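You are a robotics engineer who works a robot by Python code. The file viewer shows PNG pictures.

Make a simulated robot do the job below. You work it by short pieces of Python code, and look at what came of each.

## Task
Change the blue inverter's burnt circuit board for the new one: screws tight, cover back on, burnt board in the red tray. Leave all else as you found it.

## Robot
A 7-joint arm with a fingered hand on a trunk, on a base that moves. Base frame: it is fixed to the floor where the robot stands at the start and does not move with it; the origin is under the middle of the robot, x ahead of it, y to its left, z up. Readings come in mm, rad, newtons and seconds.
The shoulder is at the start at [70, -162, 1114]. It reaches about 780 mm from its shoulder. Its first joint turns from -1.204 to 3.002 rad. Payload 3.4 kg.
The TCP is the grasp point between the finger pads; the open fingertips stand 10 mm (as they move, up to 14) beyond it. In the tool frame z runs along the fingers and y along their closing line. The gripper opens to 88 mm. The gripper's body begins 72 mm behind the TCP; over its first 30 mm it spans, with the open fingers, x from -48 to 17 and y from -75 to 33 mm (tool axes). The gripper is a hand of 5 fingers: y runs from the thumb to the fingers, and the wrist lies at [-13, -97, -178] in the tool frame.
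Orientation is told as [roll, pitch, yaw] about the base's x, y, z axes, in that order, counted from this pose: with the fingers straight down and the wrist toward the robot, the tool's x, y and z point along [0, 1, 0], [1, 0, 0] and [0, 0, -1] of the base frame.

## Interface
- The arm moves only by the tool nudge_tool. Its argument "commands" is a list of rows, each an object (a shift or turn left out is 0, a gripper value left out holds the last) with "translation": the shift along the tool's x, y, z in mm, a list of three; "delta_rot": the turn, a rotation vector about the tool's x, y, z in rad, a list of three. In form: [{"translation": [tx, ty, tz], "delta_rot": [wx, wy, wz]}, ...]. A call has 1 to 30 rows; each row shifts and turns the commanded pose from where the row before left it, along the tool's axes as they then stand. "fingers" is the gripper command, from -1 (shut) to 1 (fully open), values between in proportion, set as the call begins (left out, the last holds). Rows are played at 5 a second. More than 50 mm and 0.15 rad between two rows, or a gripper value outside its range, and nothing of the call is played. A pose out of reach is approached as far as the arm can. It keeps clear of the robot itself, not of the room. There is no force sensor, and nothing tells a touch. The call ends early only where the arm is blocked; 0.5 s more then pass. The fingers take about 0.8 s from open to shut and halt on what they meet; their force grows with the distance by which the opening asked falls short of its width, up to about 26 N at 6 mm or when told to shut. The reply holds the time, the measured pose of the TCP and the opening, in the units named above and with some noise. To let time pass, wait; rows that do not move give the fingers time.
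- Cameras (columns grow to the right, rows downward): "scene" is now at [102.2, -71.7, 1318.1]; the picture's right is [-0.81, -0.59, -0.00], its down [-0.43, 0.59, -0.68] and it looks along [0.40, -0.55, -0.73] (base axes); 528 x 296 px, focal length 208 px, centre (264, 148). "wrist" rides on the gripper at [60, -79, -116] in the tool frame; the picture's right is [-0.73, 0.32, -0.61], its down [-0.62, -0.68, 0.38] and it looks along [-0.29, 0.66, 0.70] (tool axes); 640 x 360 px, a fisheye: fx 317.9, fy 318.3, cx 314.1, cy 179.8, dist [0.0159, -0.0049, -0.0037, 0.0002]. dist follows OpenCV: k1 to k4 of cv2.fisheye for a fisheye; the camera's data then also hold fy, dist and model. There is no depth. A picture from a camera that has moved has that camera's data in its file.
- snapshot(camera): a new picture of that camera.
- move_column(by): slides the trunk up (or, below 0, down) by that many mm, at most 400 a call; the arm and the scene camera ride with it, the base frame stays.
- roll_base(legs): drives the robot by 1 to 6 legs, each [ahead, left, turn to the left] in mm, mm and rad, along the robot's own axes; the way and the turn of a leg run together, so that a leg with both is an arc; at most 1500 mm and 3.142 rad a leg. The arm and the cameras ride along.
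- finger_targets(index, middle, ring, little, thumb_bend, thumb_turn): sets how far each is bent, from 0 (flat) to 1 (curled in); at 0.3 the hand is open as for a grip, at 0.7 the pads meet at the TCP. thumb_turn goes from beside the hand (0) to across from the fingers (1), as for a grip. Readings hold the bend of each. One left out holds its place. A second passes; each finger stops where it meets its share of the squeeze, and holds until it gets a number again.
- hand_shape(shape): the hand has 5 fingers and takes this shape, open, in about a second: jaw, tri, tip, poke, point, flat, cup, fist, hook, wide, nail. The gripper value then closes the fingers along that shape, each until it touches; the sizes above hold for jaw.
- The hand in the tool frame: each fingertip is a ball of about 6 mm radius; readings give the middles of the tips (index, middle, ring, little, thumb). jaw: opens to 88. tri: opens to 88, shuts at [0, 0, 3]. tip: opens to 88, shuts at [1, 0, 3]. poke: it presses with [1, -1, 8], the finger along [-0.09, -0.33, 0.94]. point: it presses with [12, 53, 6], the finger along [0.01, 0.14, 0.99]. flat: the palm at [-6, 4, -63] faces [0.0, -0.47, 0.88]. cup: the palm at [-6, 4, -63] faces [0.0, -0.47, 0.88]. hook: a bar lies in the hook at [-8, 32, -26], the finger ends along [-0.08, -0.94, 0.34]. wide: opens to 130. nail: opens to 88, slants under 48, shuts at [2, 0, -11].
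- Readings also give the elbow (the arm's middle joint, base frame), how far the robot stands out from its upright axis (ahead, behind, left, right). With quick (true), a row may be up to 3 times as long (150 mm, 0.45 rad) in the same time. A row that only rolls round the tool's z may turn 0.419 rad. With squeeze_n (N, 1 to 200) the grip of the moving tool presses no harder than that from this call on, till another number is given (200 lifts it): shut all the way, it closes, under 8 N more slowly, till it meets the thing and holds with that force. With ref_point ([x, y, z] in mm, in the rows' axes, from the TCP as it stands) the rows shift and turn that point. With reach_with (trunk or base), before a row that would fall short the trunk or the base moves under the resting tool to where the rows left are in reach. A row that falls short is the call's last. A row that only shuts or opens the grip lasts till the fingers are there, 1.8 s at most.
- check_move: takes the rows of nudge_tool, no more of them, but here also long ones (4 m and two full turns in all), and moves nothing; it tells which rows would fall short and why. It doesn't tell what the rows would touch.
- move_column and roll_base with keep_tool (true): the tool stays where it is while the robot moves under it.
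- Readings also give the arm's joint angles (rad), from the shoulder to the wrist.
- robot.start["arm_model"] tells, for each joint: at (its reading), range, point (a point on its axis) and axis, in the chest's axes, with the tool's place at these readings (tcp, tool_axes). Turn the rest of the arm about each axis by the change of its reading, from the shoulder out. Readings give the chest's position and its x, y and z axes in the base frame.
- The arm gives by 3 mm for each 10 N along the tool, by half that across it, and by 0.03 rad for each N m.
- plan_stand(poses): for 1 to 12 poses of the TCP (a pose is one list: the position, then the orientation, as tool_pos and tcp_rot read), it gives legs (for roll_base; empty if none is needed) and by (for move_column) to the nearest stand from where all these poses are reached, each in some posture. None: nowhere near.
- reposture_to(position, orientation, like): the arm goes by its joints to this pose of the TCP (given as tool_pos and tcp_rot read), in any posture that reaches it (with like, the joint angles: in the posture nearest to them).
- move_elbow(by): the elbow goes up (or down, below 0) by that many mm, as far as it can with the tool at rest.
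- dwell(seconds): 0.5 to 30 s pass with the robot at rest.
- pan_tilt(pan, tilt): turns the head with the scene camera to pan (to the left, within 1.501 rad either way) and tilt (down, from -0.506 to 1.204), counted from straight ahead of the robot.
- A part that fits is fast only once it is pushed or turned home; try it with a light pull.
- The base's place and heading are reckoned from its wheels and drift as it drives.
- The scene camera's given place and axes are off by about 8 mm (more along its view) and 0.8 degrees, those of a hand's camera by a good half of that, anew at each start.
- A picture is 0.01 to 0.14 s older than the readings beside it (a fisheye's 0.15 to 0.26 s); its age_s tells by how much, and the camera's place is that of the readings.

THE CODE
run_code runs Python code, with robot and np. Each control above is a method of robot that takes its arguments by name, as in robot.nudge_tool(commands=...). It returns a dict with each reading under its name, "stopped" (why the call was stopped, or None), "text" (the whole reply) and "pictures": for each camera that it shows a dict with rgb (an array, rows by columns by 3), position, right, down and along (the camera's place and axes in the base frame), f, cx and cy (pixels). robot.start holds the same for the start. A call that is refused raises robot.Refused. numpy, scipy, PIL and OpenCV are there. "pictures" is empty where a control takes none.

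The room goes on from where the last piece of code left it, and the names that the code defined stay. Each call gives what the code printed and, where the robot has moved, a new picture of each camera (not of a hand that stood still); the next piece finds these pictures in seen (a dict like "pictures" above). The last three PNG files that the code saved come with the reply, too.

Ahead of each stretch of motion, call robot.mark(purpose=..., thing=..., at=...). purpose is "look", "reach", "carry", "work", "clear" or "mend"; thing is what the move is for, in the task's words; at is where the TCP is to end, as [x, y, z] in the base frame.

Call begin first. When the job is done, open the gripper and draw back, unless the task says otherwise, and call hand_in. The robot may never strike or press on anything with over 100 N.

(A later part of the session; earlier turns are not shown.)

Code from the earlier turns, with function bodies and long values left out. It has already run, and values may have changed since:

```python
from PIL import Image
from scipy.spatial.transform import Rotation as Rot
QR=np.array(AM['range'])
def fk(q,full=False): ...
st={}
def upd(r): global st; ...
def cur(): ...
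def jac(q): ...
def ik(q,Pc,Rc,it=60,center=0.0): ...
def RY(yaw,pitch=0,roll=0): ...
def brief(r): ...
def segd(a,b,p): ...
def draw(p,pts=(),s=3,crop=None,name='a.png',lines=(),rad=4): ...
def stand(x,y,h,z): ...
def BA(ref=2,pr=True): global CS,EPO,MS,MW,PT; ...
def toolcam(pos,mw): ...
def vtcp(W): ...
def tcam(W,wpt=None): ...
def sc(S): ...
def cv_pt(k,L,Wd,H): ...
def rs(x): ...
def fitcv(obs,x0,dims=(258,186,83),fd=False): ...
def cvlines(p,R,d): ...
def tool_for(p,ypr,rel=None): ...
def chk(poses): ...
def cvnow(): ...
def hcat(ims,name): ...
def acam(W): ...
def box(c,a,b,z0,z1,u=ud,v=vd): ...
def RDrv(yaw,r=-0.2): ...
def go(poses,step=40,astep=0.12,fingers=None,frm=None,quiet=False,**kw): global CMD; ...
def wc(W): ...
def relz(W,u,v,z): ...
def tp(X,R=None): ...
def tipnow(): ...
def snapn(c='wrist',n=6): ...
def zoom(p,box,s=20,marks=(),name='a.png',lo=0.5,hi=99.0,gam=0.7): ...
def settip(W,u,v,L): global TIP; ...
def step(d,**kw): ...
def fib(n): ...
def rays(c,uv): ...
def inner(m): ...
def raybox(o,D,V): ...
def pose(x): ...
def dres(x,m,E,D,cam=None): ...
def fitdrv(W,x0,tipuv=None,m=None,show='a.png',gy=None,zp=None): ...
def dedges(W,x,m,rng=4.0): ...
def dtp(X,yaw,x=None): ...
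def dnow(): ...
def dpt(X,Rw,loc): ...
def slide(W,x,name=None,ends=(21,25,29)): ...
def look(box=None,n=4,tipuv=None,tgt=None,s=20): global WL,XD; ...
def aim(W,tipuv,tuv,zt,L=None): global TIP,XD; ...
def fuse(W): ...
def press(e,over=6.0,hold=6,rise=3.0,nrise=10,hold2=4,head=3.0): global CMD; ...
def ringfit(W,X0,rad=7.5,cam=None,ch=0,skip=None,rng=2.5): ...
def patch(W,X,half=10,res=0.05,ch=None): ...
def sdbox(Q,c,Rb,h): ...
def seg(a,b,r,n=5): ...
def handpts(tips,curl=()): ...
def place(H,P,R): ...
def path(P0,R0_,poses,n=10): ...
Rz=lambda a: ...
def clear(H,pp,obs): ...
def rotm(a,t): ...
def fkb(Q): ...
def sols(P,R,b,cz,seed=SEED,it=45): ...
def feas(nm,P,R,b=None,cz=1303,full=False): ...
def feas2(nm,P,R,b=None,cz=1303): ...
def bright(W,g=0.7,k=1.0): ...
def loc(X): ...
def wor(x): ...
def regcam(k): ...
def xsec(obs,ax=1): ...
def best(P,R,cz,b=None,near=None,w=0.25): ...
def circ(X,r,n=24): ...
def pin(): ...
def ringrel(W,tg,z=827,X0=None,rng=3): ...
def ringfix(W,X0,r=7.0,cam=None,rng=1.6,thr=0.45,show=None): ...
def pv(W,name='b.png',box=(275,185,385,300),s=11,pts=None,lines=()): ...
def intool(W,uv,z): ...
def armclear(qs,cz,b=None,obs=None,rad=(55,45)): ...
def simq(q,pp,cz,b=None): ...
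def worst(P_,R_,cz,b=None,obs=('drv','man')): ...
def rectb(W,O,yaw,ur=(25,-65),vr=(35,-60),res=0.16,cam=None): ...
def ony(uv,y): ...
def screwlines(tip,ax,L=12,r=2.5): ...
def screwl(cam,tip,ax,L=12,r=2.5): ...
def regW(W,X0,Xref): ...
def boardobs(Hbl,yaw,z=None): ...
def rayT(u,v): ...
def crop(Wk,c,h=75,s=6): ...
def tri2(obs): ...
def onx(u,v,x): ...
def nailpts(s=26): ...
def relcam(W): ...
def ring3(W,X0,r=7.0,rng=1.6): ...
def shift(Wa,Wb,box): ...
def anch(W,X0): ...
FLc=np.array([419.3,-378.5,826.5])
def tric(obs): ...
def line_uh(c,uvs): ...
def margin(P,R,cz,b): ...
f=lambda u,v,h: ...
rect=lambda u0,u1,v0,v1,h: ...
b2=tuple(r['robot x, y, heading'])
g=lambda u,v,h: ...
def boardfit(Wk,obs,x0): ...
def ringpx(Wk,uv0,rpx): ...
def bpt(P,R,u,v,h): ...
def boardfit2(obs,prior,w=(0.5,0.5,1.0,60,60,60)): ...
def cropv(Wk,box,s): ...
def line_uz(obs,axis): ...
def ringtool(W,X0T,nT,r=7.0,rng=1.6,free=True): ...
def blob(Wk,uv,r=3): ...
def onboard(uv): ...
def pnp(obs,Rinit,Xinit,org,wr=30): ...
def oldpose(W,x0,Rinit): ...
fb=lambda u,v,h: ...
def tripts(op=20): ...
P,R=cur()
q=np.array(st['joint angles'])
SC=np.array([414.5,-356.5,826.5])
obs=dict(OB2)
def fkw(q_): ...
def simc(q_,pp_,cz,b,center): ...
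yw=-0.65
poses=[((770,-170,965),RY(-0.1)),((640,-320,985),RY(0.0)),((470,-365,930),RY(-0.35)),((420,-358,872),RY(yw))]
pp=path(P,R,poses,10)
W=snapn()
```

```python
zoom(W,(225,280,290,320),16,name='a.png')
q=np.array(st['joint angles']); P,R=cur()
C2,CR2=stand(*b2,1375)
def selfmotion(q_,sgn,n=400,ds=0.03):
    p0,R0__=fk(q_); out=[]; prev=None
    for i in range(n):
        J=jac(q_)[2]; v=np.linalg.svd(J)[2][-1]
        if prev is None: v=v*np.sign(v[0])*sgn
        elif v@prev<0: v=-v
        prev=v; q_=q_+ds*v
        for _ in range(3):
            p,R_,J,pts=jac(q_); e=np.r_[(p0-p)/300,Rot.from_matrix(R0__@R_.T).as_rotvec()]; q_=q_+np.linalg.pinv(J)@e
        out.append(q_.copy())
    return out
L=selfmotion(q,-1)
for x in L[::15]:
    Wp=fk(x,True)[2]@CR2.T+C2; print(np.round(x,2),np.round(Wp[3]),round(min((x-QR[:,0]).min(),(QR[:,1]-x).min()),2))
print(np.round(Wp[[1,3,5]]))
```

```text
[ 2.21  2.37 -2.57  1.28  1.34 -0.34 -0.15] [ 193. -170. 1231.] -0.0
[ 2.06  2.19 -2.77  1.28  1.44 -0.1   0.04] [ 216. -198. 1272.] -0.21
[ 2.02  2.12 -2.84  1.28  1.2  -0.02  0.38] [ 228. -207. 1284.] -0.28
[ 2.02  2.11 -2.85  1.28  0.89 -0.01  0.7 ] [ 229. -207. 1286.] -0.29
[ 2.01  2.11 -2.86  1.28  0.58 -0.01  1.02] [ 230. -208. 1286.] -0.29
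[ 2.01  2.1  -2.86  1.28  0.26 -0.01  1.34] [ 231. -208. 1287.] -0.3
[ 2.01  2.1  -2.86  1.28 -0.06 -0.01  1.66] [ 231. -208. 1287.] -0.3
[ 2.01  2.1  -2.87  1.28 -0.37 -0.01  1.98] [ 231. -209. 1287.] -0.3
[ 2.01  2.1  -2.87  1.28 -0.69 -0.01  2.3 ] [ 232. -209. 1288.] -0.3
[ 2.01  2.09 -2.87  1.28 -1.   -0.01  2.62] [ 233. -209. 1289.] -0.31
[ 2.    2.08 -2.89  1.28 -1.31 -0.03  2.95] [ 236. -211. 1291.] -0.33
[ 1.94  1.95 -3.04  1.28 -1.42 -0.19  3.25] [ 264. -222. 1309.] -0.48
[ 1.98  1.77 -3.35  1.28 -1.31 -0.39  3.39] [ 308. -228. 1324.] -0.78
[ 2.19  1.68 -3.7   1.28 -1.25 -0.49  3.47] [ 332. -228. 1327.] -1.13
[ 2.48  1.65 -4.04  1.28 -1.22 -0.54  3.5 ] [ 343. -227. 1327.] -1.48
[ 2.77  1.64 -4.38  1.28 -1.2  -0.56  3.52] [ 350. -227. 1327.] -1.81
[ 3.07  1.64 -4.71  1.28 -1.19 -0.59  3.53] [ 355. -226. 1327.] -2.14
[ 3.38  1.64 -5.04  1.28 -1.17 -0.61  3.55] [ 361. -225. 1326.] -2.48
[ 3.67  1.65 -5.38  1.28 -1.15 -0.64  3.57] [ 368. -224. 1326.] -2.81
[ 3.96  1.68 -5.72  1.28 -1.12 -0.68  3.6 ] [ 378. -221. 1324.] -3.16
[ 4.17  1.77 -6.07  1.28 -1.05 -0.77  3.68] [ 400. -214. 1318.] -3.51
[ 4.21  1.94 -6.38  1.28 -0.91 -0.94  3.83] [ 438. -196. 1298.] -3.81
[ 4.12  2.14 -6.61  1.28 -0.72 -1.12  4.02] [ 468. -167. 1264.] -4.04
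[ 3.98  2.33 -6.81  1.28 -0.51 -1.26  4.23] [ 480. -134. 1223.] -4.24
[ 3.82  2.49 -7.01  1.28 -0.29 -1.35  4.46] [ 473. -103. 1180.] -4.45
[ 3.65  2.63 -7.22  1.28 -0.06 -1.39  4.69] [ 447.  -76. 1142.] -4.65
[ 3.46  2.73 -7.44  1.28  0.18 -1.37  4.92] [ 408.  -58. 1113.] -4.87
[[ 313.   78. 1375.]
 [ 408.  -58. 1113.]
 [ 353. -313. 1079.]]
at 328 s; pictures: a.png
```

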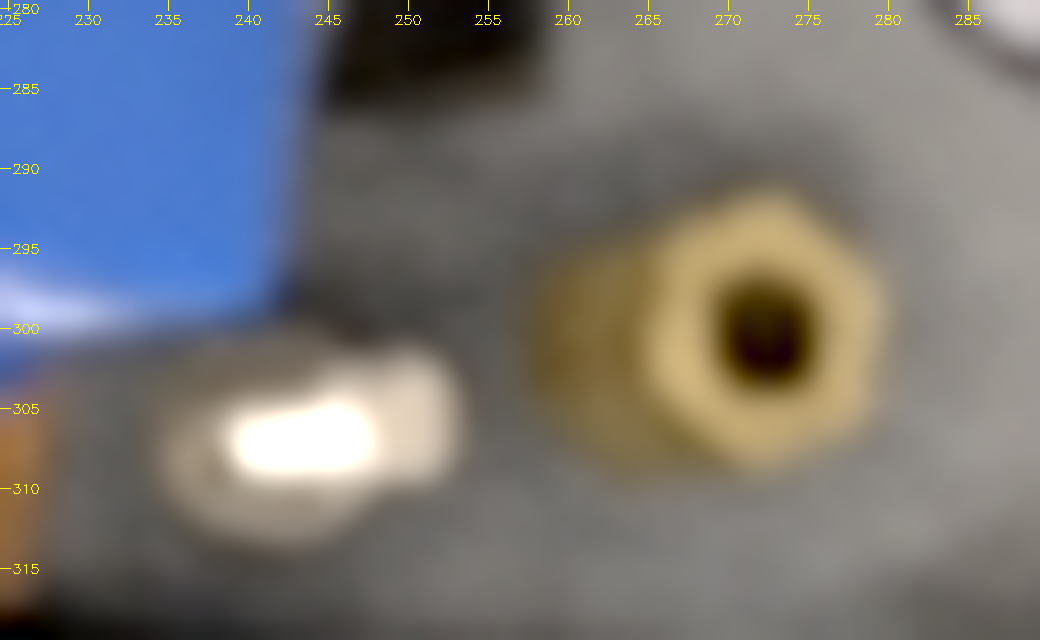

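```python
L=selfmotion(q,1,n=60)
for x in L[::6]:
    Wp=fk(x,True)[2]@CR2.T+C2; print(np.round(x,2),np.round(Wp[3]),round(min((x-QR[:,0]).min(),(QR[:,1]-x).min()),2))
for yw_ in (-0.4,-0.65,-0.9):
    Q,W_,m=sols(np.array([414.5,-356.5,833]),RY(yw_),b2,1375); k=Q[:,0]>1.2
    if k.any(): i=np.where(k)[0][m[k].argmax()]; print(yw_,m[i].round(2),Q[i].round(2))
    else: print(yw_,None)
for zt in (900,950,1000):
  for sg in (1,-1):
    Q,W_,m=sols(np.array([440,-360,zt]),RY(-0.6),b2,1375); k=(Q[:,5]*sg>0)&(Q[:,0]<0.8)&(Q[:,4]>0)
    if not k.any(): continue
    i=np.where(k)[0][m[k].argmax()]; qb=Q[i]
    ppj=[fkw(q+(qb-q)*t) for t in np.linspace(0,1,21)]
    print(zt,np.round(qb,2),round(m[i],2),[np.round(p[0]).astype(int).tolist() for p in ppj[::4]])
    clear(tripts(20),ppj,{k:obs[k] for k in ('drv','lpl','rpl','cover','post')})
```

```text
[ 2.23  2.39 -2.54  1.28  1.32 -0.37 -0.18] [ 192. -165. 1225.] 0.03
[ 2.3   2.46 -2.46  1.28  1.27 -0.47 -0.24] [ 189. -152. 1207.] 0.11
[ 2.37  2.52 -2.37  1.28  1.21 -0.56 -0.31] [ 190. -139. 1190.] 0.04
[ 2.44  2.58 -2.28  1.28  1.14 -0.65 -0.37] [ 194. -125. 1173.] -0.01
[ 2.51  2.63 -2.2   1.28  1.08 -0.74 -0.44] [ 202. -112. 1156.] -0.07
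[ 2.59  2.68 -2.11  1.28  1.01 -0.82 -0.51] [ 212. -100. 1142.] -0.11
[ 2.67  2.72 -2.02  1.28  0.94 -0.9  -0.58] [ 225.  -89. 1128.] -0.15
[ 2.76  2.75 -1.92  1.28  0.87 -0.98 -0.65] [ 241.  -78. 1117.] -0.18
[ 2.84  2.77 -1.83  1.28  0.8  -1.05 -0.73] [ 259.  -70. 1108.] -0.21
[ 2.92  2.79 -1.74  1.28  0.72 -1.11 -0.81] [ 278.  -62. 1101.] -0.22
-0.4 0.31 [2.66 1.99 2.24 0.8  1.21 0.52 0.74]
-0.65 0.26 [ 2.71  1.92  2.1   0.97 -1.33 -0.46 -2.71]
-0.9 0.14 [2.82 1.87 1.95 1.09 2.36 0.47 0.17]
900 [-0.28  1.49 -1.33  1.26  1.98  0.55  0.4 ] 0.86 [[442, -353, 902], [409, -461, 1019], [461, -492, 1092], [524, -463, 1074], [526, -408, 989], [440, -360, 900]]
   drv 130.3 at step 18 pt [  64.  -88. -126.   14.]
   lpl 100.2 at step 0 pt [  0. -26. -14.   8.]
   rpl 69.8 at step 2 pt [-7. 16.  3.  6.]
   cover 69.1 at step 2 pt [-7. 16.  3.  6.]
   post 56.8 at step 5 pt [ -36.  -65. -108.   12.]
900 [-0.55  0.47  1.03  1.26  0.98 -0.8  -0.45] 0.61 [[442, -353, 902], [561, -493, 1172], [769, -380, 1262], [852, -242, 1178], [763, -248, 1022], [440, -360, 900]]
   drv 40.4 at step 18 pt [  64.  -88. -126.   14.]
   lpl 42.3 at step 18 pt [  0. -16.   2.   7.]
   rpl 79.2 at step 20 pt [-34.  29. -34.   8.]
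   cover 80.2 at step 1 pt [-7. 16.  3.  6.]
   post 94.6 at step 2 pt [ -13.  -97. -178.   45.]
950 [-0.05  1.66 -1.6   1.44  2.01  0.58  0.39] 0.83 [[442, -353, 902], [406, -438, 999], [434, -468, 1067], [479, -451, 1071], [490, -408, 1020], [440, -360, 950]]
   drv 146.6 at step 0 pt [  60.  -79. -116.   14.]
   lpl 100.2 at step 0 pt [  0. -26. -14.   8.]
   rpl 73.2 at step 2 pt [-7. 16.  3.  6.]
   cover 73.1 at step 3 pt [-7. 16.  3.  6.]
   post 63.5 at step 6 pt [ -36.  -53. -101.   12.]
950 [-0.65  0.49  1.08  1.44  0.97 -0.9  -0.3 ] 0.5 [[442, -353, 902], [564, -482, 1169], [769, -354, 1248], [840, -208, 1168], [749, -222, 1035], [440, -360, 950]]
   drv 54.3 at step 18 pt [  60.  -79. -116.   14.]
   lpl 60.9 at step 18 pt [  0. -16.   2.   7.]
   rpl 85.4 at step 1 pt [-7. 16.  3.  6.]
   cover 82.3 at step 1 pt [-7. 16.  3.  6.]
   post 97.5 at step 2 pt [ -13.  -97. -178.   45.]
1000 [-0.14  1.82 -1.54  1.58  1.98  0.61  0.44] 0.75 [[442, -353, 902], [396, -433, 999], [414, -462, 1075], [455, -448, 1094], [473, -407, 1059], [440, -360, 1000]]
   drv 146.6 at step 0 pt [  60.  -79. -116.   14.]
   lpl 100.2 at step 0 pt [  0. -26. -14.   8.]
   rpl 74.5 at step 2 pt [-7. 16.  3.  6.]
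   cover 75.0 at step 3 pt [-7. 16.  3.  6.]
   post 57.5 at step 6 pt [-36. -41. -95.  12.]
1000 [-0.76  0.53  1.14  1.58  0.99 -0.98 -0.17] 0.39 [[442, -353, 902], [563, -473, 1167], [764, -337, 1238], [825, -187, 1161], [733, -207, 1049], [440, -360, 1000]]
   drv 81.5 at step 18 pt [  60.  -79. -116.   14.]
   lpl 89.7 at step 18 pt [  0. -16.   2.   7.]
   rpl 86.6 at step 1 pt [-7. 16.  3.  6.]
   cover 83.8 at step 1 pt [-7. 16.  3.  6.]
   post 98.8 at step 2 pt [ -13.  -97. -178.   45.]
at 328 s; pictures: none, as the robot has not moved
```

```python
qq=selfmotion(q,1,n=8)[-1]
for yw_ in (-0.5,-0.65,-0.8):
    pp_=path(P,R,[((414.5,-356.5,833),RY(yw_))],20)
    QRs=QR.copy(); QR[:,0]-=0.5; QR[:,1]+=0.5
    qs_,me=simc(qq,pp_,1375,b2,0); QR[:]=QRs
    qe=qs_[-1]; print(yw_,me,np.round(qe,2))
    L=selfmotion(qe,-1,n=40)[::-1]+selfmotion(qe,1,n=60)
    mm=[min((x-QR[:,0]).min(),(QR[:,1]-x).min()) for x in L]; i=int(np.argmax(mm)); print('   best',round(mm[i],2),np.round(L[i],2),np.round((fk(L[i],True)[2]@CR2.T+C2)[3]))
```

```text
-0.5 0.0022846910483165775 [ 2.55  2.54 -2.44  0.88  1.62 -0.51 -0.95]
   best 0.06 [ 2.53  2.51 -2.5   0.88  1.71 -0.47 -0.96] [ 224. -135. 1167.]
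-0.65 0.0015507395251215424 [ 2.5   2.53 -2.52  0.97  1.43 -0.38 -0.55]
   best 0.03 [ 2.49  2.52 -2.54  0.97  1.44 -0.37 -0.54] [ 215. -132. 1168.]
-0.8 0.001038051445366354 [ 2.51  2.57 -2.49  1.05  1.02 -0.38 -0.08]
   best 0.02 [ 2.48  2.55 -2.54  1.05  1.03 -0.35 -0.02] [ 210. -127. 1166.]
at 328 s; pictures: none, as the robot has not moved
```

```python
obs['sheet']=(np.array([640,-660,950.]),Rz(np.arctan2(-386,-160)),np.array([210,30,160]))
obs['rack']=(np.array([0,-700,1000.]),np.eye(3),np.array([300,210,900]))
res_=[]
for T in ((425,-360,890),(440,-380,950),(460,-400,1000),(480,-420,1040),(440,-400,1040),(470,-370,1000)):
  for yw_ in (-0.65,-0.4):
    qs_,me=simc(np.array([-0.28,1.49,-1.33,1.26,1.98,0.55,0.4]),path(np.array([440,-360,900.]),RY(-0.6),[(T,RY(yw_))],10),1375,b2,0.0)
    for qb in [qs_[-1]]+selfmotion(qs_[-1],1,n=30)[14::15]:
        ppj=[fkw(q+(qb-q)*t) for t in np.linspace(0,1,31)]; A=ppj[0][0]; B=ppj[-1][0]
        dev=max(segd(A,B,p[0]) for p in ppj); H=tripts(20)
        cl={k:round(min((sdbox(place(H,*p),*obs[k])-H[:,3]).min() for p in ppj)) for k in ('drv','rpl','cover','post','rack','sheet')}
        ac=armclear([q+(qb-q)*t for t in np.linspace(0,1,31)],1375,b=b2,obs={k:obs[k] for k in ('drv','post','rack')})
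        print(T,yw_,np.round(qb,2),'dev',round(dev),cl,ac)
```

```text
(425, -360, 890) -0.65 [-0.3   1.46 -1.34  1.25  2.04  0.57  0.39] dev 238 {'drv': 130, 'rpl': 70, 'cover': 69, 'post': 58, 'rack': 57, 'sheet': 113} {'drv': 186, 'post': 66, 'rack': 64}
(425, -360, 890) -0.65 [-0.01  1.46 -1.68  1.25  2.06  0.6   0.42] dev 206 {'drv': 139, 'rpl': 70, 'cover': 69, 'post': 66, 'rack': 64, 'sheet': 136} {'drv': 193, 'post': 72, 'rack': 71}
(425, -360, 890) -0.65 [ 0.28  1.46 -2.02  1.25  2.08  0.64  0.45] dev 171 {'drv': 144, 'rpl': 71, 'cover': 71, 'post': 76, 'rack': 75, 'sheet': 157} {'drv': 195, 'post': 81, 'rack': 79}
(425, -360, 890) -0.4 [-0.3   1.43 -1.37  1.12  1.66  0.65  0.56] dev 253 {'drv': 147, 'rpl': 66, 'cover': 64, 'post': 49, 'rack': 48, 'sheet': 108} {'drv': 195, 'post': 59, 'rack': 57}
(425, -360, 890) -0.4 [-0.03  1.43 -1.71  1.12  1.72  0.69  0.57] dev 222 {'drv': 147, 'rpl': 65, 'cover': 63, 'post': 56, 'rack': 54, 'sheet': 132} {'drv': 195, 'post': 64, 'rack': 62}
(425, -360, 890) -0.4 [ 0.25  1.42 -2.06  1.12  1.78  0.74  0.58] dev 188 {'drv': 147, 'rpl': 65, 'cover': 63, 'post': 65, 'rack': 63, 'sheet': 153} {'drv': 195, 'post': 71, 'rack': 69}
(440, -380, 950) -0.65 [-0.31  1.64 -1.36  1.36  1.97  0.56  0.51] dev 189 {'drv': 147, 'rpl': 69, 'cover': 69, 'post': 49, 'rack': 47, 'sheet': 137} {'drv': 195, 'post': 62, 'rack': 60}
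(440, -380, 950) -0.65 [ 0.02  1.64 -1.66  1.36  1.96  0.54  0.49] dev 155 {'drv': 147, 'rpl': 71, 'cover': 70, 'post': 59, 'rack': 58, 'sheet': 157} {'drv': 195, 'post': 70, 'rack': 68}
(440, -380, 950) -0.65 [ 0.36  1.65 -1.96  1.36  1.95  0.51  0.47] dev 119 {'drv': 147, 'rpl': 73, 'cover': 73, 'post': 72, 'rack': 70, 'sheet': 176} {'drv': 195, 'post': 79, 'rack': 77}
(440, -380, 950) -0.4 [-0.33  1.61 -1.38  1.23  1.63  0.67  0.66] dev 206 {'drv': 147, 'rpl': 65, 'cover': 65, 'post': 39, 'rack': 38, 'sheet': 131} {'drv': 195, 'post': 54, 'rack': 53}
(440, -380, 950) -0.4 [-0.    1.61 -1.69  1.23  1.61  0.65  0.66] dev 173 {'drv': 147, 'rpl': 66, 'cover': 64, 'post': 48, 'rack': 47, 'sheet': 152} {'drv': 195, 'post': 61, 'rack': 59}
(440, -380, 950) -0.4 [ 0.32  1.61 -1.99  1.23  1.59  0.64  0.66] dev 138 {'drv': 147, 'rpl': 66, 'cover': 65, 'post': 59, 'rack': 57, 'sheet': 172} {'drv': 195, 'post': 69, 'rack': 67}
(460, -400, 1000) -0.65 [-0.3   1.78 -1.37  1.38  1.84  0.52  0.7 ] dev 157 {'drv': 147, 'rpl': 67, 'cover': 67, 'post': 36, 'rack': 34, 'sheet': 147} {'drv': 195, 'post': 57, 'rack': 55}
(460, -400, 1000) -0.65 [ 0.05  1.77 -1.62  1.38  1.79  0.44  0.66] dev 124 {'drv': 147, 'rpl': 70, 'cover': 69, 'post': 48, 'rack': 47, 'sheet': 163} {'drv': 195, 'post': 64, 'rack': 62}
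(460, -400, 1000) -0.65 [ 0.41  1.78 -1.87  1.38  1.74  0.36  0.62] dev 92 {'drv': 147, 'rpl': 71, 'cover': 71, 'post': 61, 'rack': 60, 'sheet': 177} {'drv': 195, 'post': 73, 'rack': 71}
(460, -400, 1000) -0.4 [-0.34  1.73 -1.38  1.25  1.52  0.66  0.83] dev 176 {'drv': 147, 'rpl': 63, 'cover': 62, 'post': 26, 'rack': 25, 'sheet': 140} {'drv': 195, 'post': 48, 'rack': 46}
(460, -400, 1000) -0.4 [ 0.01  1.73 -1.63  1.25  1.43  0.6   0.84] dev 146 {'drv': 147, 'rpl': 65, 'cover': 62, 'post': 37, 'rack': 35, 'sheet': 156} {'drv': 195, 'post': 54, 'rack': 52}
(460, -400, 1000) -0.4 [ 0.36  1.74 -1.89  1.25  1.33  0.53  0.86] dev 115 {'drv': 147, 'rpl': 64, 'cover': 63, 'post': 48, 'rack': 46, 'sheet': 171} {'drv': 195, 'post': 61, 'rack': 59}
(480, -420, 1040) -0.65 [-0.3   1.86 -1.35  1.34  1.64  0.48  0.94] dev 151 {'drv': 147, 'rpl': 64, 'cover': 63, 'post': 20, 'rack': 18, 'sheet': 145} {'drv': 195, 'post': 48, 'rack': 46}
(480, -420, 1040) -0.65 [ 0.06  1.84 -1.55  1.34  1.51  0.36  0.94] dev 124 {'drv': 147, 'rpl': 67, 'cover': 65, 'post': 33, 'rack': 32, 'sheet': 154} {'drv': 195, 'post': 55, 'rack': 53}
(480, -420, 1040) -0.65 [ 0.4   1.85 -1.75  1.34  1.34  0.25  1.  ] dev 101 {'drv': 147, 'rpl': 67, 'cover': 66, 'post': 46, 'rack': 44, 'sheet': 162} {'drv': 195, 'post': 63, 'rack': 61}
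(480, -420, 1040) -0.4 [-0.36  1.81 -1.35  1.21  1.38  0.66  1.02] dev 169 {'drv': 147, 'rpl': 61, 'cover': 60, 'post': 11, 'rack': 10, 'sheet': 138} {'drv': 195, 'post': 38, 'rack': 36}
(480, -420, 1040) -0.4 [-0.01  1.8  -1.56  1.21  1.22  0.57  1.07] dev 143 {'drv': 147, 'rpl': 62, 'cover': 59, 'post': 22, 'rack': 20, 'sheet': 147} {'drv': 195, 'post': 44, 'rack': 42}
(480, -420, 1040) -0.4 [ 0.33  1.81 -1.76  1.21  1.03  0.49  1.15] dev 120 {'drv': 147, 'rpl': 62, 'cover': 59, 'post': 33, 'rack': 31, 'sheet': 156} {'drv': 195, 'post': 49, 'rack': 48}
(440, -400, 1040) -0.65 [-0.35  1.89 -1.46  1.49  1.82  0.64  0.78] dev 128 {'drv': 147, 'rpl': 68, 'cover': 67, 'post': 27, 'rack': 26, 'sheet': 179} {'drv': 195, 'post': 60, 'rack': 58}
(440, -400, 1040) -0.65 [ 0.02  1.89 -1.66  1.49  1.74  0.51  0.72] dev 98 {'drv': 147, 'rpl': 70, 'cover': 70, 'post': 41, 'rack': 39, 'sheet': 192} {'drv': 195, 'post': 67, 'rack': 65}
(440, -400, 1040) -0.65 [ 0.38  1.91 -1.85  1.49  1.64  0.37  0.68] dev 72 {'drv': 147, 'rpl': 72, 'cover': 72, 'post': 54, 'rack': 53, 'sheet': 203} {'drv': 195, 'post': 75, 'rack': 73}
(440, -400, 1040) -0.4 [-0.39  1.85 -1.47  1.36  1.58  0.79  0.83] dev 146 {'drv': 147, 'rpl': 64, 'cover': 62, 'post': 19, 'rack': 17, 'sheet': 173} {'drv': 195, 'post': 50, 'rack': 48}
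(440, -400, 1040) -0.4 [-0.03  1.85 -1.68  1.36  1.45  0.68  0.83] dev 118 {'drv': 147, 'rpl': 65, 'cover': 64, 'post': 30, 'rack': 28, 'sheet': 185} {'drv': 195, 'post': 55, 'rack': 53}
(440, -400, 1040) -0.4 [ 0.32  1.87 -1.87  1.36  1.29  0.56  0.87] dev 94 {'drv': 147, 'rpl': 66, 'cover': 64, 'post': 41, 'rack': 39, 'sheet': 197} {'drv': 195, 'post': 62, 'rack': 60}
(470, -370, 1000) -0.65 [-0.28  1.82 -1.34  1.53  2.05  0.51  0.46] dev 159 {'drv': 147, 'rpl': 72, 'cover': 73, 'post': 49, 'rack': 47, 'sheet': 150} {'drv': 195, 'post': 67, 'rack': 65}
(470, -370, 1000) -0.65 [ 0.08  1.81 -1.58  1.53  2.05  0.43  0.36] dev 126 {'drv': 147, 'rpl': 76, 'cover': 77, 'post': 63, 'rack': 62, 'sheet': 165} {'drv': 195, 'post': 76, 'rack': 74}
(470, -370, 1000) -0.65 [ 0.43  1.82 -1.82  1.53  2.08  0.34  0.23] dev 93 {'drv': 147, 'rpl': 79, 'cover': 80, 'post': 78, 'rack': 77, 'sheet': 177} {'drv': 195, 'post': 86, 'rack': 84}
(470, -370, 1000) -0.4 [-0.31  1.79 -1.36  1.42  1.67  0.62  0.63] dev 177 {'drv': 147, 'rpl': 68, 'cover': 67, 'post': 39, 'rack': 37, 'sheet': 147} {'drv': 195, 'post': 59, 'rack': 57}
(470, -370, 1000) -0.4 [ 0.05  1.78 -1.61  1.42  1.59  0.53  0.62] dev 146 {'drv': 147, 'rpl': 70, 'cover': 69, 'post': 51, 'rack': 50, 'sheet': 162} {'drv': 195, 'post': 67, 'rack': 65}
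(470, -370, 1000) -0.4 [ 0.4   1.79 -1.85  1.42  1.49  0.44  0.63] dev 116 {'drv': 147, 'rpl': 71, 'cover': 71, 'post': 64, 'rack': 63, 'sheet': 176} {'drv': 195, 'post': 76, 'rack': 74}
at 328 s; pictures: none, as the robot has not moved
```

```python
T=np.array([440,-365,945.]); RT=RY(-0.68)
qs_,me=simc(np.array([-0.28,1.49,-1.33,1.26,1.98,0.55,0.4]),path(np.array([440,-360,900.]),RY(-0.6),[(T,RT)],10),1375,b2,0.0)
qb=selfmotion(qs_[-1],1,n=24)[-1]; print(qb.round(2))
ppj=[fkw(q+(qb-q)*t) for t in np.linspace(0,1,31)]; print(max(segd(ppj[0][0],ppj[-1][0],p[0]) for p in ppj))
clear(tripts(20),ppj,{k:obs[k] for k in ('drv','rpl','cover','rack','sheet')})
robot.mark(purpose='mend',thing='fallen screw in the inverter',at=T.tolist())
r=upd(robot.reposture_to(position=T.tolist(),orientation=[0,0,-0.68],like=qb.tolist())); brief(r); print(r['text'][:300]); CMD=(T,RT)
```

```text
[ 0.23  1.65 -1.83  1.43  2.1   0.53  0.34]
136.95982406939507
   drv 146.6 at step 0 pt [  60.  -79. -116.   14.]
   rpl 75.5 at step 4 pt [-7. 16.  3.  6.]
   cover 75.9 at step 5 pt [-7. 16.  3.  6.]
   rack 73.6 at step 9 pt [ -36.  -53. -101.   12.]
   sheet 169.0 at step 21 pt [  9.  32. -33.   9.]
stop None t 332.6 pos [439.7, -365.5, 945.5] rot [0.002, 0.0, -0.683] w 16.8 q [1.826, 2.161, -2.573, 1.471, 0.656, -0.213, 1.007] elb [205.6, -213.1, 1311.6]
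time_s: 332.6
tool_pos: [439.7, -365.5, 945.5]
tcp_rot: [0.002, 0.0, -0.683]
width: 16.8
shape: tri
bend: [0.62, 0.62, 0.95, 0.96, 0.62, 1.0]
fingertips: [[8.1, 15.5, 3.9], [-6.8, 13.6, 3.0], [-20.2, -5.6, -46.5], [-31.0, -6.5, -51.6], [-0.2, -15.7, 2.6]]
joint angles: [1.826, 2.161, -2.573, 1.471,
at 333 s; pictures: scene, wrist
```

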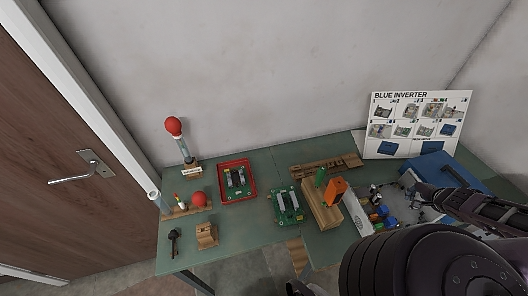

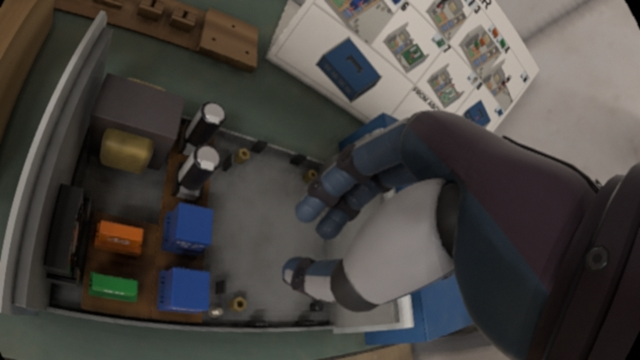

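```python
print(r['text'])
q=np.array(st['joint angles']); P,R=cur()
for sg in (-1,1):
    L=selfmotion(q,sg,n=200)
    for x in L[::12]:
        Wp=fk(x,True)[2]@CR2.T+C2; print(np.round(x,2),np.round(Wp[3]),round(min((x-QR[:,0]).min(),(QR[:,1]-x).min()),2))
    print()
print(np.round(fk(qb,True)[2]@CR2.T+C2))
```

```text
time_s: 332.6
tool_pos: [439.7, -365.5, 945.5]
tcp_rot: [0.002, 0.0, -0.683]
width: 16.8
shape: tri
bend: [0.62, 0.62, 0.95, 0.96, 0.62, 1.0]
fingertips: [[8.1, 15.5, 3.9], [-6.8, 13.6, 3.0], [-20.2, -5.6, -46.5], [-31.0, -6.5, -51.6], [-0.2, -15.7, 2.6]]
joint angles: [1.826, 2.161, -2.573, 1.471, 0.656, -0.213, 1.007]
elbow: [205.6, -213.1, 1311.6]
trunk travel left (down, up): [-862.0, 78.0]
robot x, y, heading: [220.3, 225.8, 0.15]
stands out: [261.0, 261.0, 261.0, 664.0]
chest position: [217.7, 220.1, 1375.4]
chest axes: [[0.9892, 0.1467, 0.001], [-0.1467, 0.9892, 0.0027], [-0.0006, -0.0028, 1.0]]
head pan, tilt: [-0.548, 0.848]
[ 1.82  2.16 -2.58  1.47  0.64 -0.21  1.03] [ 207. -207. 1313.] -0.01
[ 1.77  2.11 -2.6   1.47  0.43 -0.18  1.31] [ 216. -213. 1323.] -0.03
[ 1.73  2.08 -2.61  1.47  0.2  -0.16  1.58] [ 224. -216. 1330.] -0.05
[ 1.69  2.04 -2.63  1.47 -0.03 -0.16  1.86] [ 232. -219. 1336.] -0.06
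[ 1.64  2.01 -2.64  1.47 -0.25 -0.16  2.13] [ 240. -222. 1342.] -0.07
[ 1.59  1.97 -2.65  1.47 -0.48 -0.18  2.41] [ 250. -225. 1348.] -0.08
[ 1.52  1.92 -2.65  1.47 -0.68 -0.22  2.68] [ 263. -228. 1355.] -0.09
[ 1.39  1.85 -2.64  1.47 -0.86 -0.29  2.95] [ 283. -231. 1364.] -0.07
[ 1.18  1.77 -2.55  1.47 -0.95 -0.38  3.17] [ 309. -233. 1371.] -0.17
[ 0.91  1.71 -2.37  1.47 -0.98 -0.45  3.29] [ 328. -232. 1374.] -0.29
[ 0.63  1.68 -2.15  1.47 -0.99 -0.49  3.35] [ 340. -231. 1375.] -0.35
[ 0.36  1.67 -1.92  1.47 -0.99 -0.52  3.4 ] [ 349. -230. 1375.] -0.39
[ 0.09  1.66 -1.69  1.47 -0.99 -0.54  3.43] [ 356. -230. 1375.] -0.43
[-0.18  1.66 -1.45  1.47 -0.99 -0.57  3.46] [ 362. -229. 1375.] -0.46
[-0.45  1.67 -1.22  1.47 -0.98 -0.59  3.49] [ 369. -227. 1374.] -0.49
[-0.72  1.68 -0.99  1.47 -0.98 -0.62  3.52] [ 377. -226. 1373.] -0.52
[-1.    1.71 -0.77  1.47 -0.97 -0.67  3.57] [ 389. -223. 1371.] -0.57

[ 1.83  2.17 -2.57  1.47  0.67 -0.22  0.98] [ 205. -206. 1311.] -0.0
[ 1.91  2.23 -2.53  1.47  0.85 -0.28  0.7 ] [ 193. -197. 1295.] 0.04
[ 2.03  2.33 -2.46  1.47  0.97 -0.4   0.43] [ 179. -181. 1267.] 0.11
[ 2.18  2.46 -2.35  1.47  0.99 -0.56  0.2 ] [ 172. -157. 1230.] 0.11
[ 2.34  2.57 -2.22  1.47  0.94 -0.73  0.  ] [ 177. -131. 1190.] -0.01
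[ 2.52  2.67 -2.07  1.47  0.86 -0.9  -0.18] [ 196. -104. 1152.] -0.11
[ 2.7   2.75 -1.92  1.47  0.76 -1.06 -0.35] [ 227.  -80. 1122.] -0.18
[ 2.89  2.8  -1.75  1.47  0.63 -1.19 -0.53] [ 268.  -62. 1102.] -0.23
[ 3.08  2.81 -1.59  1.47  0.49 -1.3  -0.72] [ 314.  -51. 1093.] -0.25
[ 3.26  2.8  -1.42  1.47  0.34 -1.38 -0.91] [ 362.  -46. 1095.] -0.29
[ 3.44  2.76 -1.27  1.47  0.17 -1.43 -1.11] [ 407.  -49. 1109.] -0.48
[ 3.62  2.7  -1.11  1.47  0.   -1.45 -1.32] [ 447.  -60. 1132.] -0.65
[ 3.79  2.61 -0.97  1.47 -0.17 -1.43 -1.52] [ 479.  -77. 1163.] -0.82
[ 3.96  2.5  -0.84  1.47 -0.34 -1.38 -1.72] [ 499.  -99. 1201.] -0.99
[ 4.12  2.37 -0.71  1.47 -0.49 -1.3  -1.92] [ 507. -124. 1242.] -1.16
[ 4.29  2.23 -0.61  1.47 -0.64 -1.18 -2.11] [ 500. -152. 1283.] -1.32
[ 4.47  2.07 -0.52  1.47 -0.76 -1.05 -2.29] [ 479. -178. 1319.] -1.5

[[ 303.  143. 1375.]
 [ 313.   78. 1375.]
 [ 325.  -14. 1383.]
 [ 353. -230. 1372.]
 [ 356. -276. 1296.]
 [ 357. -314. 1123.]
 [ 382. -335. 1079.]]
at 333 s; pictures: none, as the robot has not moved
```

```python
def branch_best(Pt,Rt,cz,q_,b=None):
    b=b or b2; C,CR=stand(*b,cz); p0,R0__=fk(q_); pp_=path(CR@p0+C,CR@R0__,[(Pt,Rt)],20)
    QRs=QR.copy(); QR[:,0]-=0.6; QR[:,1]+=0.6
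    try: qs_,me=simc(q_,pp_,cz,b,0)
    finally: QR[:]=QRs
    qe=qs_[-1]; L=selfmotion(qe,-1,n=50)[::-1]+selfmotion(qe,1,n=50)
    mm=[min((x-QR[:,0]).min(),(QR[:,1]-x).min()) for x in L]; i=int(np.argmax(mm)); return round(mm[i],2),L[i],(fk(L[i],True)[2]@CR.T+C)
qq=np.array([2.1,2.4,-2.4,1.47,0.98,-0.48,0.31])
for cz in (1375,1320,1260,1200):
    for yw_ in (-0.5,-0.7):
        for pt,rl in ((0,0),(0.15,0),(-0.15,0),(0,0.15),(0,-0.15)):
            m_,qe,Wp=branch_best(np.array([414.5,-356.5,833]),RY(yw_,pt,rl),cz,qq); print(cz,yw_,pt,rl,m_,qe.round(2),Wp[3].round())
```

```text
1375 -0.5 0 0 0.05 [ 2.53  2.51 -2.5   0.88  1.7  -0.48 -0.96] [ 225. -134. 1166.]
1375 -0.5 0.15 0 0.09 [ 2.59  2.47 -2.47  0.85  1.4  -0.63 -0.72] [ 243. -141. 1167.]
1375 -0.5 -0.15 0 -0.13 [ 2.46  2.47 -2.7   0.85 -0.57  0.33  1.51] [ 216. -140. 1177.]
1375 -0.5 0 0.15 0.1 [ 2.63  2.46 -2.46  0.62  1.94 -0.68 -1.21] [ 253. -143. 1165.]
1375 -0.5 0 -0.15 0.02 [ 2.49  2.55 -2.53  1.04  1.25 -0.35 -0.56] [ 210. -127. 1165.]
1375 -0.7 0 0 0.03 [ 2.49  2.53 -2.53  1.    1.31 -0.36 -0.38] [ 213. -129. 1167.]
1375 -0.7 0.15 0 0.07 [ 2.56  2.5  -2.49  0.95  1.17 -0.57 -0.3 ] [ 233. -137. 1166.]
1375 -0.7 -0.15 0 -0.23 [ 2.39  2.45 -2.8   1.    0.01  0.06  1.2 ] [ 206. -144. 1187.]
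1375 -0.7 0 0.15 0.06 [ 2.54  2.51 -2.49  0.83  1.79 -0.48 -0.82] [ 227. -134. 1165.]
1375 -0.7 0 -0.15 0.0 [ 2.48  2.56 -2.56  1.12  0.7  -0.37  0.14] [ 208. -124. 1164.]
1320 -0.5 0 0 0.09 [ 2.28  2.47 -2.47  1.19  1.54 -0.44 -0.57] [ 184. -150. 1153.]
1320 -0.5 0.15 0 0.13 [ 2.34  2.43 -2.44  1.16  1.35 -0.64 -0.41] [ 202. -157. 1151.]
1320 -0.5 -0.15 0 -0.2 [ 2.12  2.33 -2.76  1.18  0.16  0.16  1.13] [ 188. -175. 1190.]
1320 -0.5 0 0.15 0.12 [ 2.33  2.45 -2.45  1.02  1.9  -0.58 -0.87] [ 198. -154. 1149.]
1320 -0.5 0 -0.15 0.07 [ 2.26  2.5  -2.49  1.31  1.02 -0.39 -0.14] [ 176. -144. 1152.]
1320 -0.7 0 0 0.08 [ 2.26  2.49 -2.49  1.28  1.08 -0.4   0.05] [ 178. -146. 1153.]
1320 -0.7 0.15 0 0.12 [ 2.32  2.45 -2.45  1.23  1.11 -0.62 -0.01] [ 196. -154. 1150.]
1320 -0.7 -0.15 0 0.03 [ 2.24  2.53 -2.53  1.3   1.01 -0.18  0.11] [ 165. -137. 1151.]
1320 -0.7 0 0.15 0.09 [ 2.28  2.48 -2.47  1.15  1.63 -0.42 -0.42] [ 184. -149. 1152.]
1320 -0.7 0 -0.15 0.06 [ 2.27  2.51 -2.51  1.38  0.61 -0.47  0.4 ] [ 176. -142. 1148.]
1260 -0.5 0 0 0.17 [ 2.    2.4  -2.4   1.42  1.5  -0.39 -0.28] [ 161. -171. 1153.]
1260 -0.5 0.15 0 0.2 [ 2.06  2.36 -2.35  1.38  1.39 -0.62 -0.2 ] [ 177. -177. 1147.]
1260 -0.5 -0.15 0 -0.0 [ 1.84  2.31 -2.57  1.43  0.27  0.07  1.12] [ 168. -186. 1184.]
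1260 -0.5 0 0.15 0.18 [ 2.04  2.38 -2.39  1.28  1.95 -0.49 -0.66] [ 169. -173. 1147.]
1260 -0.5 0 -0.15 0.15 [ 1.98  2.41 -2.42  1.53  0.92 -0.39  0.21] [ 158. -170. 1155.]
1260 -0.7 0 0 0.16 [ 1.99  2.41 -2.41  1.5   1.   -0.4   0.37] [ 158. -169. 1153.]
1260 -0.7 0.15 0 0.2 [ 2.05  2.37 -2.36  1.45  1.15 -0.62  0.21] [ 174. -176. 1147.]
1260 -0.7 -0.15 0 0.11 [ 1.97  2.46 -2.46  1.53  0.61 -0.22  0.73] [ 145. -159. 1151.]
1260 -0.7 0 0.15 0.16 [ 1.99  2.4  -2.41  1.39  1.59 -0.36 -0.12] [ 160. -171. 1154.]
1260 -0.7 0 -0.15 0.14 [ 2.01  2.42 -2.43  1.59  0.6  -0.53  0.65] [ 158. -167. 1148.]
1200 -0.5 0 0 0.28 [ 1.58  2.28 -2.28  1.59  1.65 -0.22 -0.12] [ 167. -196. 1181.]
1200 -0.5 0.15 0 0.35 [ 1.17  2.05 -2.22  1.54  2.44 -0.12 -0.61] [ 236. -221. 1233.]
1200 -0.5 -0.15 0 0.22 [ 1.62  2.34 -2.34  1.61  2.11 -0.05 -0.64] [ 151. -185. 1171.]
1200 -0.5 0 0.15 0.27 [ 1.66  2.29 -2.29  1.46  2.26 -0.36 -0.69] [ 166. -193. 1166.]
1200 -0.5 0 -0.15 0.28 [ 1.57  2.28 -2.28  1.7   0.78 -0.29  0.66] [ 166. -195. 1183.]
1200 -0.7 0 0 0.28 [ 1.56  2.28 -2.28  1.67  0.87 -0.28  0.82] [ 167. -196. 1184.]
1200 -0.7 0.15 0 0.39 [ 1.06  2.03 -2.17  1.6   0.97 -0.08  1.09] [ 248. -223. 1243.]
1200 -0.7 -0.15 0 0.22 [ 1.61  2.35 -2.35  1.71  0.15 -0.21  1.46] [ 149. -184. 1172.]
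1200 -0.7 0 0.15 0.27 [ 1.6   2.29 -2.3   1.56  1.75 -0.21  0.01] [ 163. -193. 1177.]
1200 -0.7 0 -0.15 0.29 [ 1.34  2.15 -2.28  1.76  0.22 -0.38  1.57] [ 204. -212. 1218.]
at 333 s; pictures: none, as the robot has not moved
```

```python
def swing(qa,qb_,H=tripts(20),keys=('drv','man','lpl','rpl','cover','rack','sheet'),n=31):
    L=[qa+(qb_-qa)*t for t in np.linspace(0,1,n)]; ppj=[fkw(x) for x in L]; A=ppj[0][0]; B=ppj[-1][0]
    dev=max(segd(A,B,p[0]) for p in ppj); sink=min(A[2],B[2])-min(p[0][2] for p in ppj)
    tilt=max(np.arccos(np.clip(-p[1][2,2],-1,1)) for p in ppj)
    cl={k:round(min((sdbox(place(H,*p),*obs[k])-H[:,3]).min() for p in ppj)) for k in keys}
    return 'dev %d sink %d tilt %.2f'%(dev,sink,tilt),cl
L=selfmotion(qb,-1,n=150)[::-1]+selfmotion(qb,1,n=60)
for x in L[::12]:
    m_=min((x-QR[:,0]).min(),(QR[:,1]-x).min())
    if m_>0: print(x.round(2),round(m_,2),(fk(x,True)[2]@CR2.T+C2)[3].round(),*swing(q,x))
```

```text
[-0.98  1.69 -0.78  1.43  2.13  0.65  0.46] 0.17 [ 384. -224. 1368.] dev 138 sink 0 tilt 0.10 {'drv': 132, 'man': 206, 'lpl': 116, 'rpl': 100, 'cover': 99, 'rack': 100, 'sheet': 150}
[-0.71  1.67 -1.    1.43  2.12  0.61  0.43] 0.44 [ 374. -226. 1370.] dev 122 sink 0 tilt 0.08 {'drv': 136, 'man': 211, 'lpl': 116, 'rpl': 100, 'cover': 99, 'rack': 104, 'sheet': 159}
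[-0.44  1.65 -1.23  1.43  2.11  0.58  0.4 ] 0.71 [ 367. -228. 1371.] dev 106 sink 0 tilt 0.05 {'drv': 139, 'man': 216, 'lpl': 116, 'rpl': 100, 'cover': 99, 'rack': 108, 'sheet': 169}
[-0.17  1.65 -1.47  1.43  2.11  0.56  0.37] 0.75 [ 361. -229. 1371.] dev 89 sink 0 tilt 0.03 {'drv': 141, 'man': 220, 'lpl': 116, 'rpl': 100, 'cover': 99, 'rack': 111, 'sheet': 180}
[ 0.1   1.65 -1.71  1.43  2.1   0.54  0.35] 0.76 [ 355. -230. 1372.] dev 72 sink 0 tilt 0.03 {'drv': 141, 'man': 222, 'lpl': 116, 'rpl': 100, 'cover': 99, 'rack': 115, 'sheet': 190}
[ 0.39  1.66 -1.97  1.43  2.1   0.52  0.32] 0.6 [ 349. -230. 1372.] dev 52 sink 0 tilt 0.05 {'drv': 141, 'man': 222, 'lpl': 116, 'rpl': 100, 'cover': 99, 'rack': 120, 'sheet': 201}
[ 0.66  1.67 -2.2   1.43  2.1   0.49  0.28] 0.37 [ 341. -231. 1372.] dev 35 sink 0 tilt 0.07 {'drv': 141, 'man': 222, 'lpl': 116, 'rpl': 100, 'cover': 99, 'rack': 125, 'sheet': 210}
[ 0.93  1.7  -2.42  1.43  2.1   0.45  0.23] 0.15 [ 330. -232. 1371.] dev 22 sink 0 tilt 0.10 {'drv': 141, 'man': 222, 'lpl': 116, 'rpl': 100, 'cover': 99, 'rack': 131, 'sheet': 218}
at 333 s; pictures: none, as the robot has not moved
```

```python
try:
    r=upd(robot.reposture_to(position=T.tolist(),orientation=[0,0,-0.68],like=[-0.3,1.65,-1.35,1.43,2.11,0.57,0.38])); brief(r); CMD=(T,RT)
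except robot.Refused as e: print('refused',e)
```

```text
stop None t 336.3 pos [439.5, -365.8, 945.5] rot [0.001, 0.003, -0.678] w 16.8 q [-0.175, 1.669, -1.457, 1.475, 2.143, 0.567, 0.326] elb [357.8, -233.2, 1374.8]
at 336 s; pictures: scene, wrist
```

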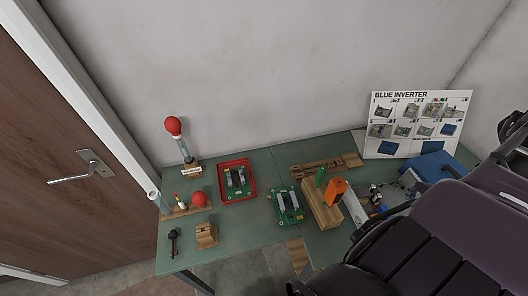

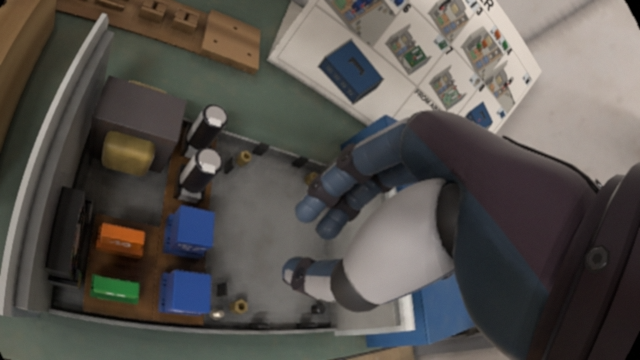

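```python
W2=snapn()
robot.mark(purpose='mend',thing='fallen screw in the inverter',at=[414,-357,832])
RG_=RY(-0.68)
chk([((418,-359,900),RG_),((414,-358,866),RG_),((414,-358,832),RG_)])
r=go([((418,-359,900),RG_),((414,-358,866),RG_,20),((414,-358,866),RG_),((414,-358,866),RG_)],step=30)
W3=snapn(); print(st['fingertips'])
pv(W3,'a.png',box=(220,170,380,330),s=7)
```

```text
every row is in reach
fingertips at the last pose, as now bent (base frame): [[431.0, -361.0, 827.0], [421.0, -372.0, 828.0], [397.0, -370.0, 877.0], [390.0, -377.0, 883.0], [402.0, -347.0, 828.0]]
stop None t 337.6 pos [414.6, -357.4, 864.5] rot [0.001, 0.005, -0.678] w 16.8 q [-0.192, 1.401, -1.464, 1.213, 2.098, 0.592, 0.351] elb [341.8, -223.6, 1295.2]
[[8.1, 15.5, 3.9], [-6.8, 13.6, 3.0], [-20.2, -5.6, -46.5], [-31.0, -6.5, -51.6], [-0.2, -15.7, 2.6]]
at 338 s; pictures: scene, wrist, a.png
```

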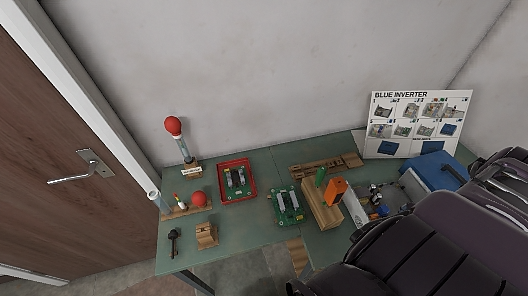

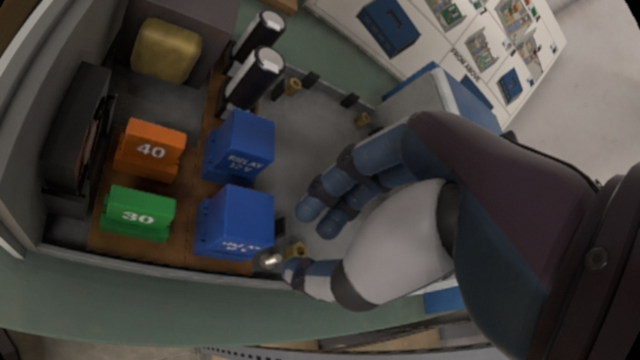

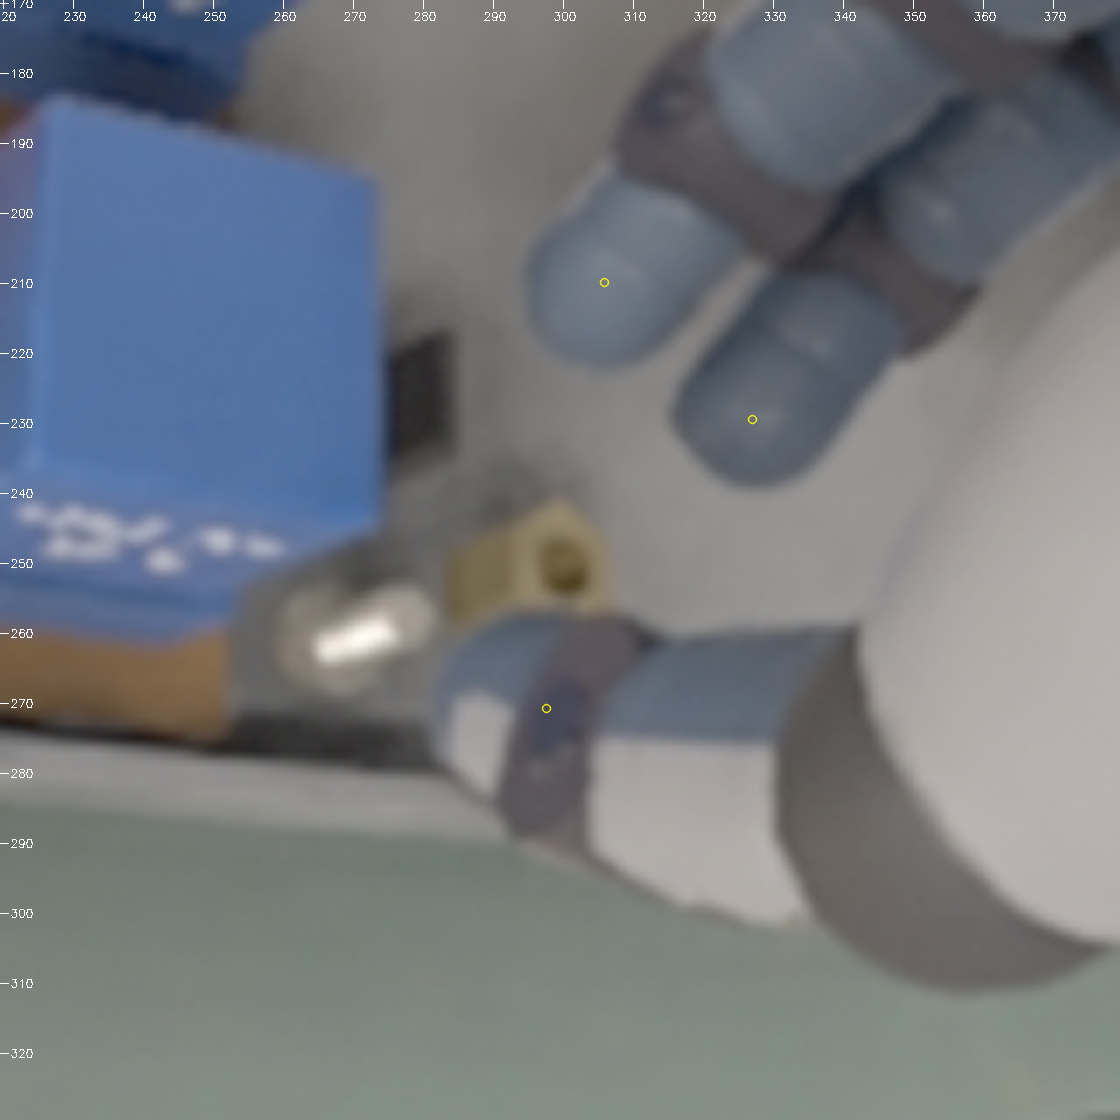

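```python
W3=snapn(n=10)
ims=[zoom(W3,(275,68,315,108),14,name=None),zoom(W3,(345,100,385,140),14,name=None),zoom(W3,(252,235,312,275),14,name=None)]
Image.fromarray(np.hstack(ims)).save('a.png')
ims=[zoom(W2,(225,138,265,178),14,name=None),zoom(W2,(293,158,333,198),14,name=None),zoom(W2,(200,288,260,328),14,name=None)]
Image.fromarray(np.hstack(ims)).save('b.png')
```

```text
at 338 s; pictures: a.png, b.png
```

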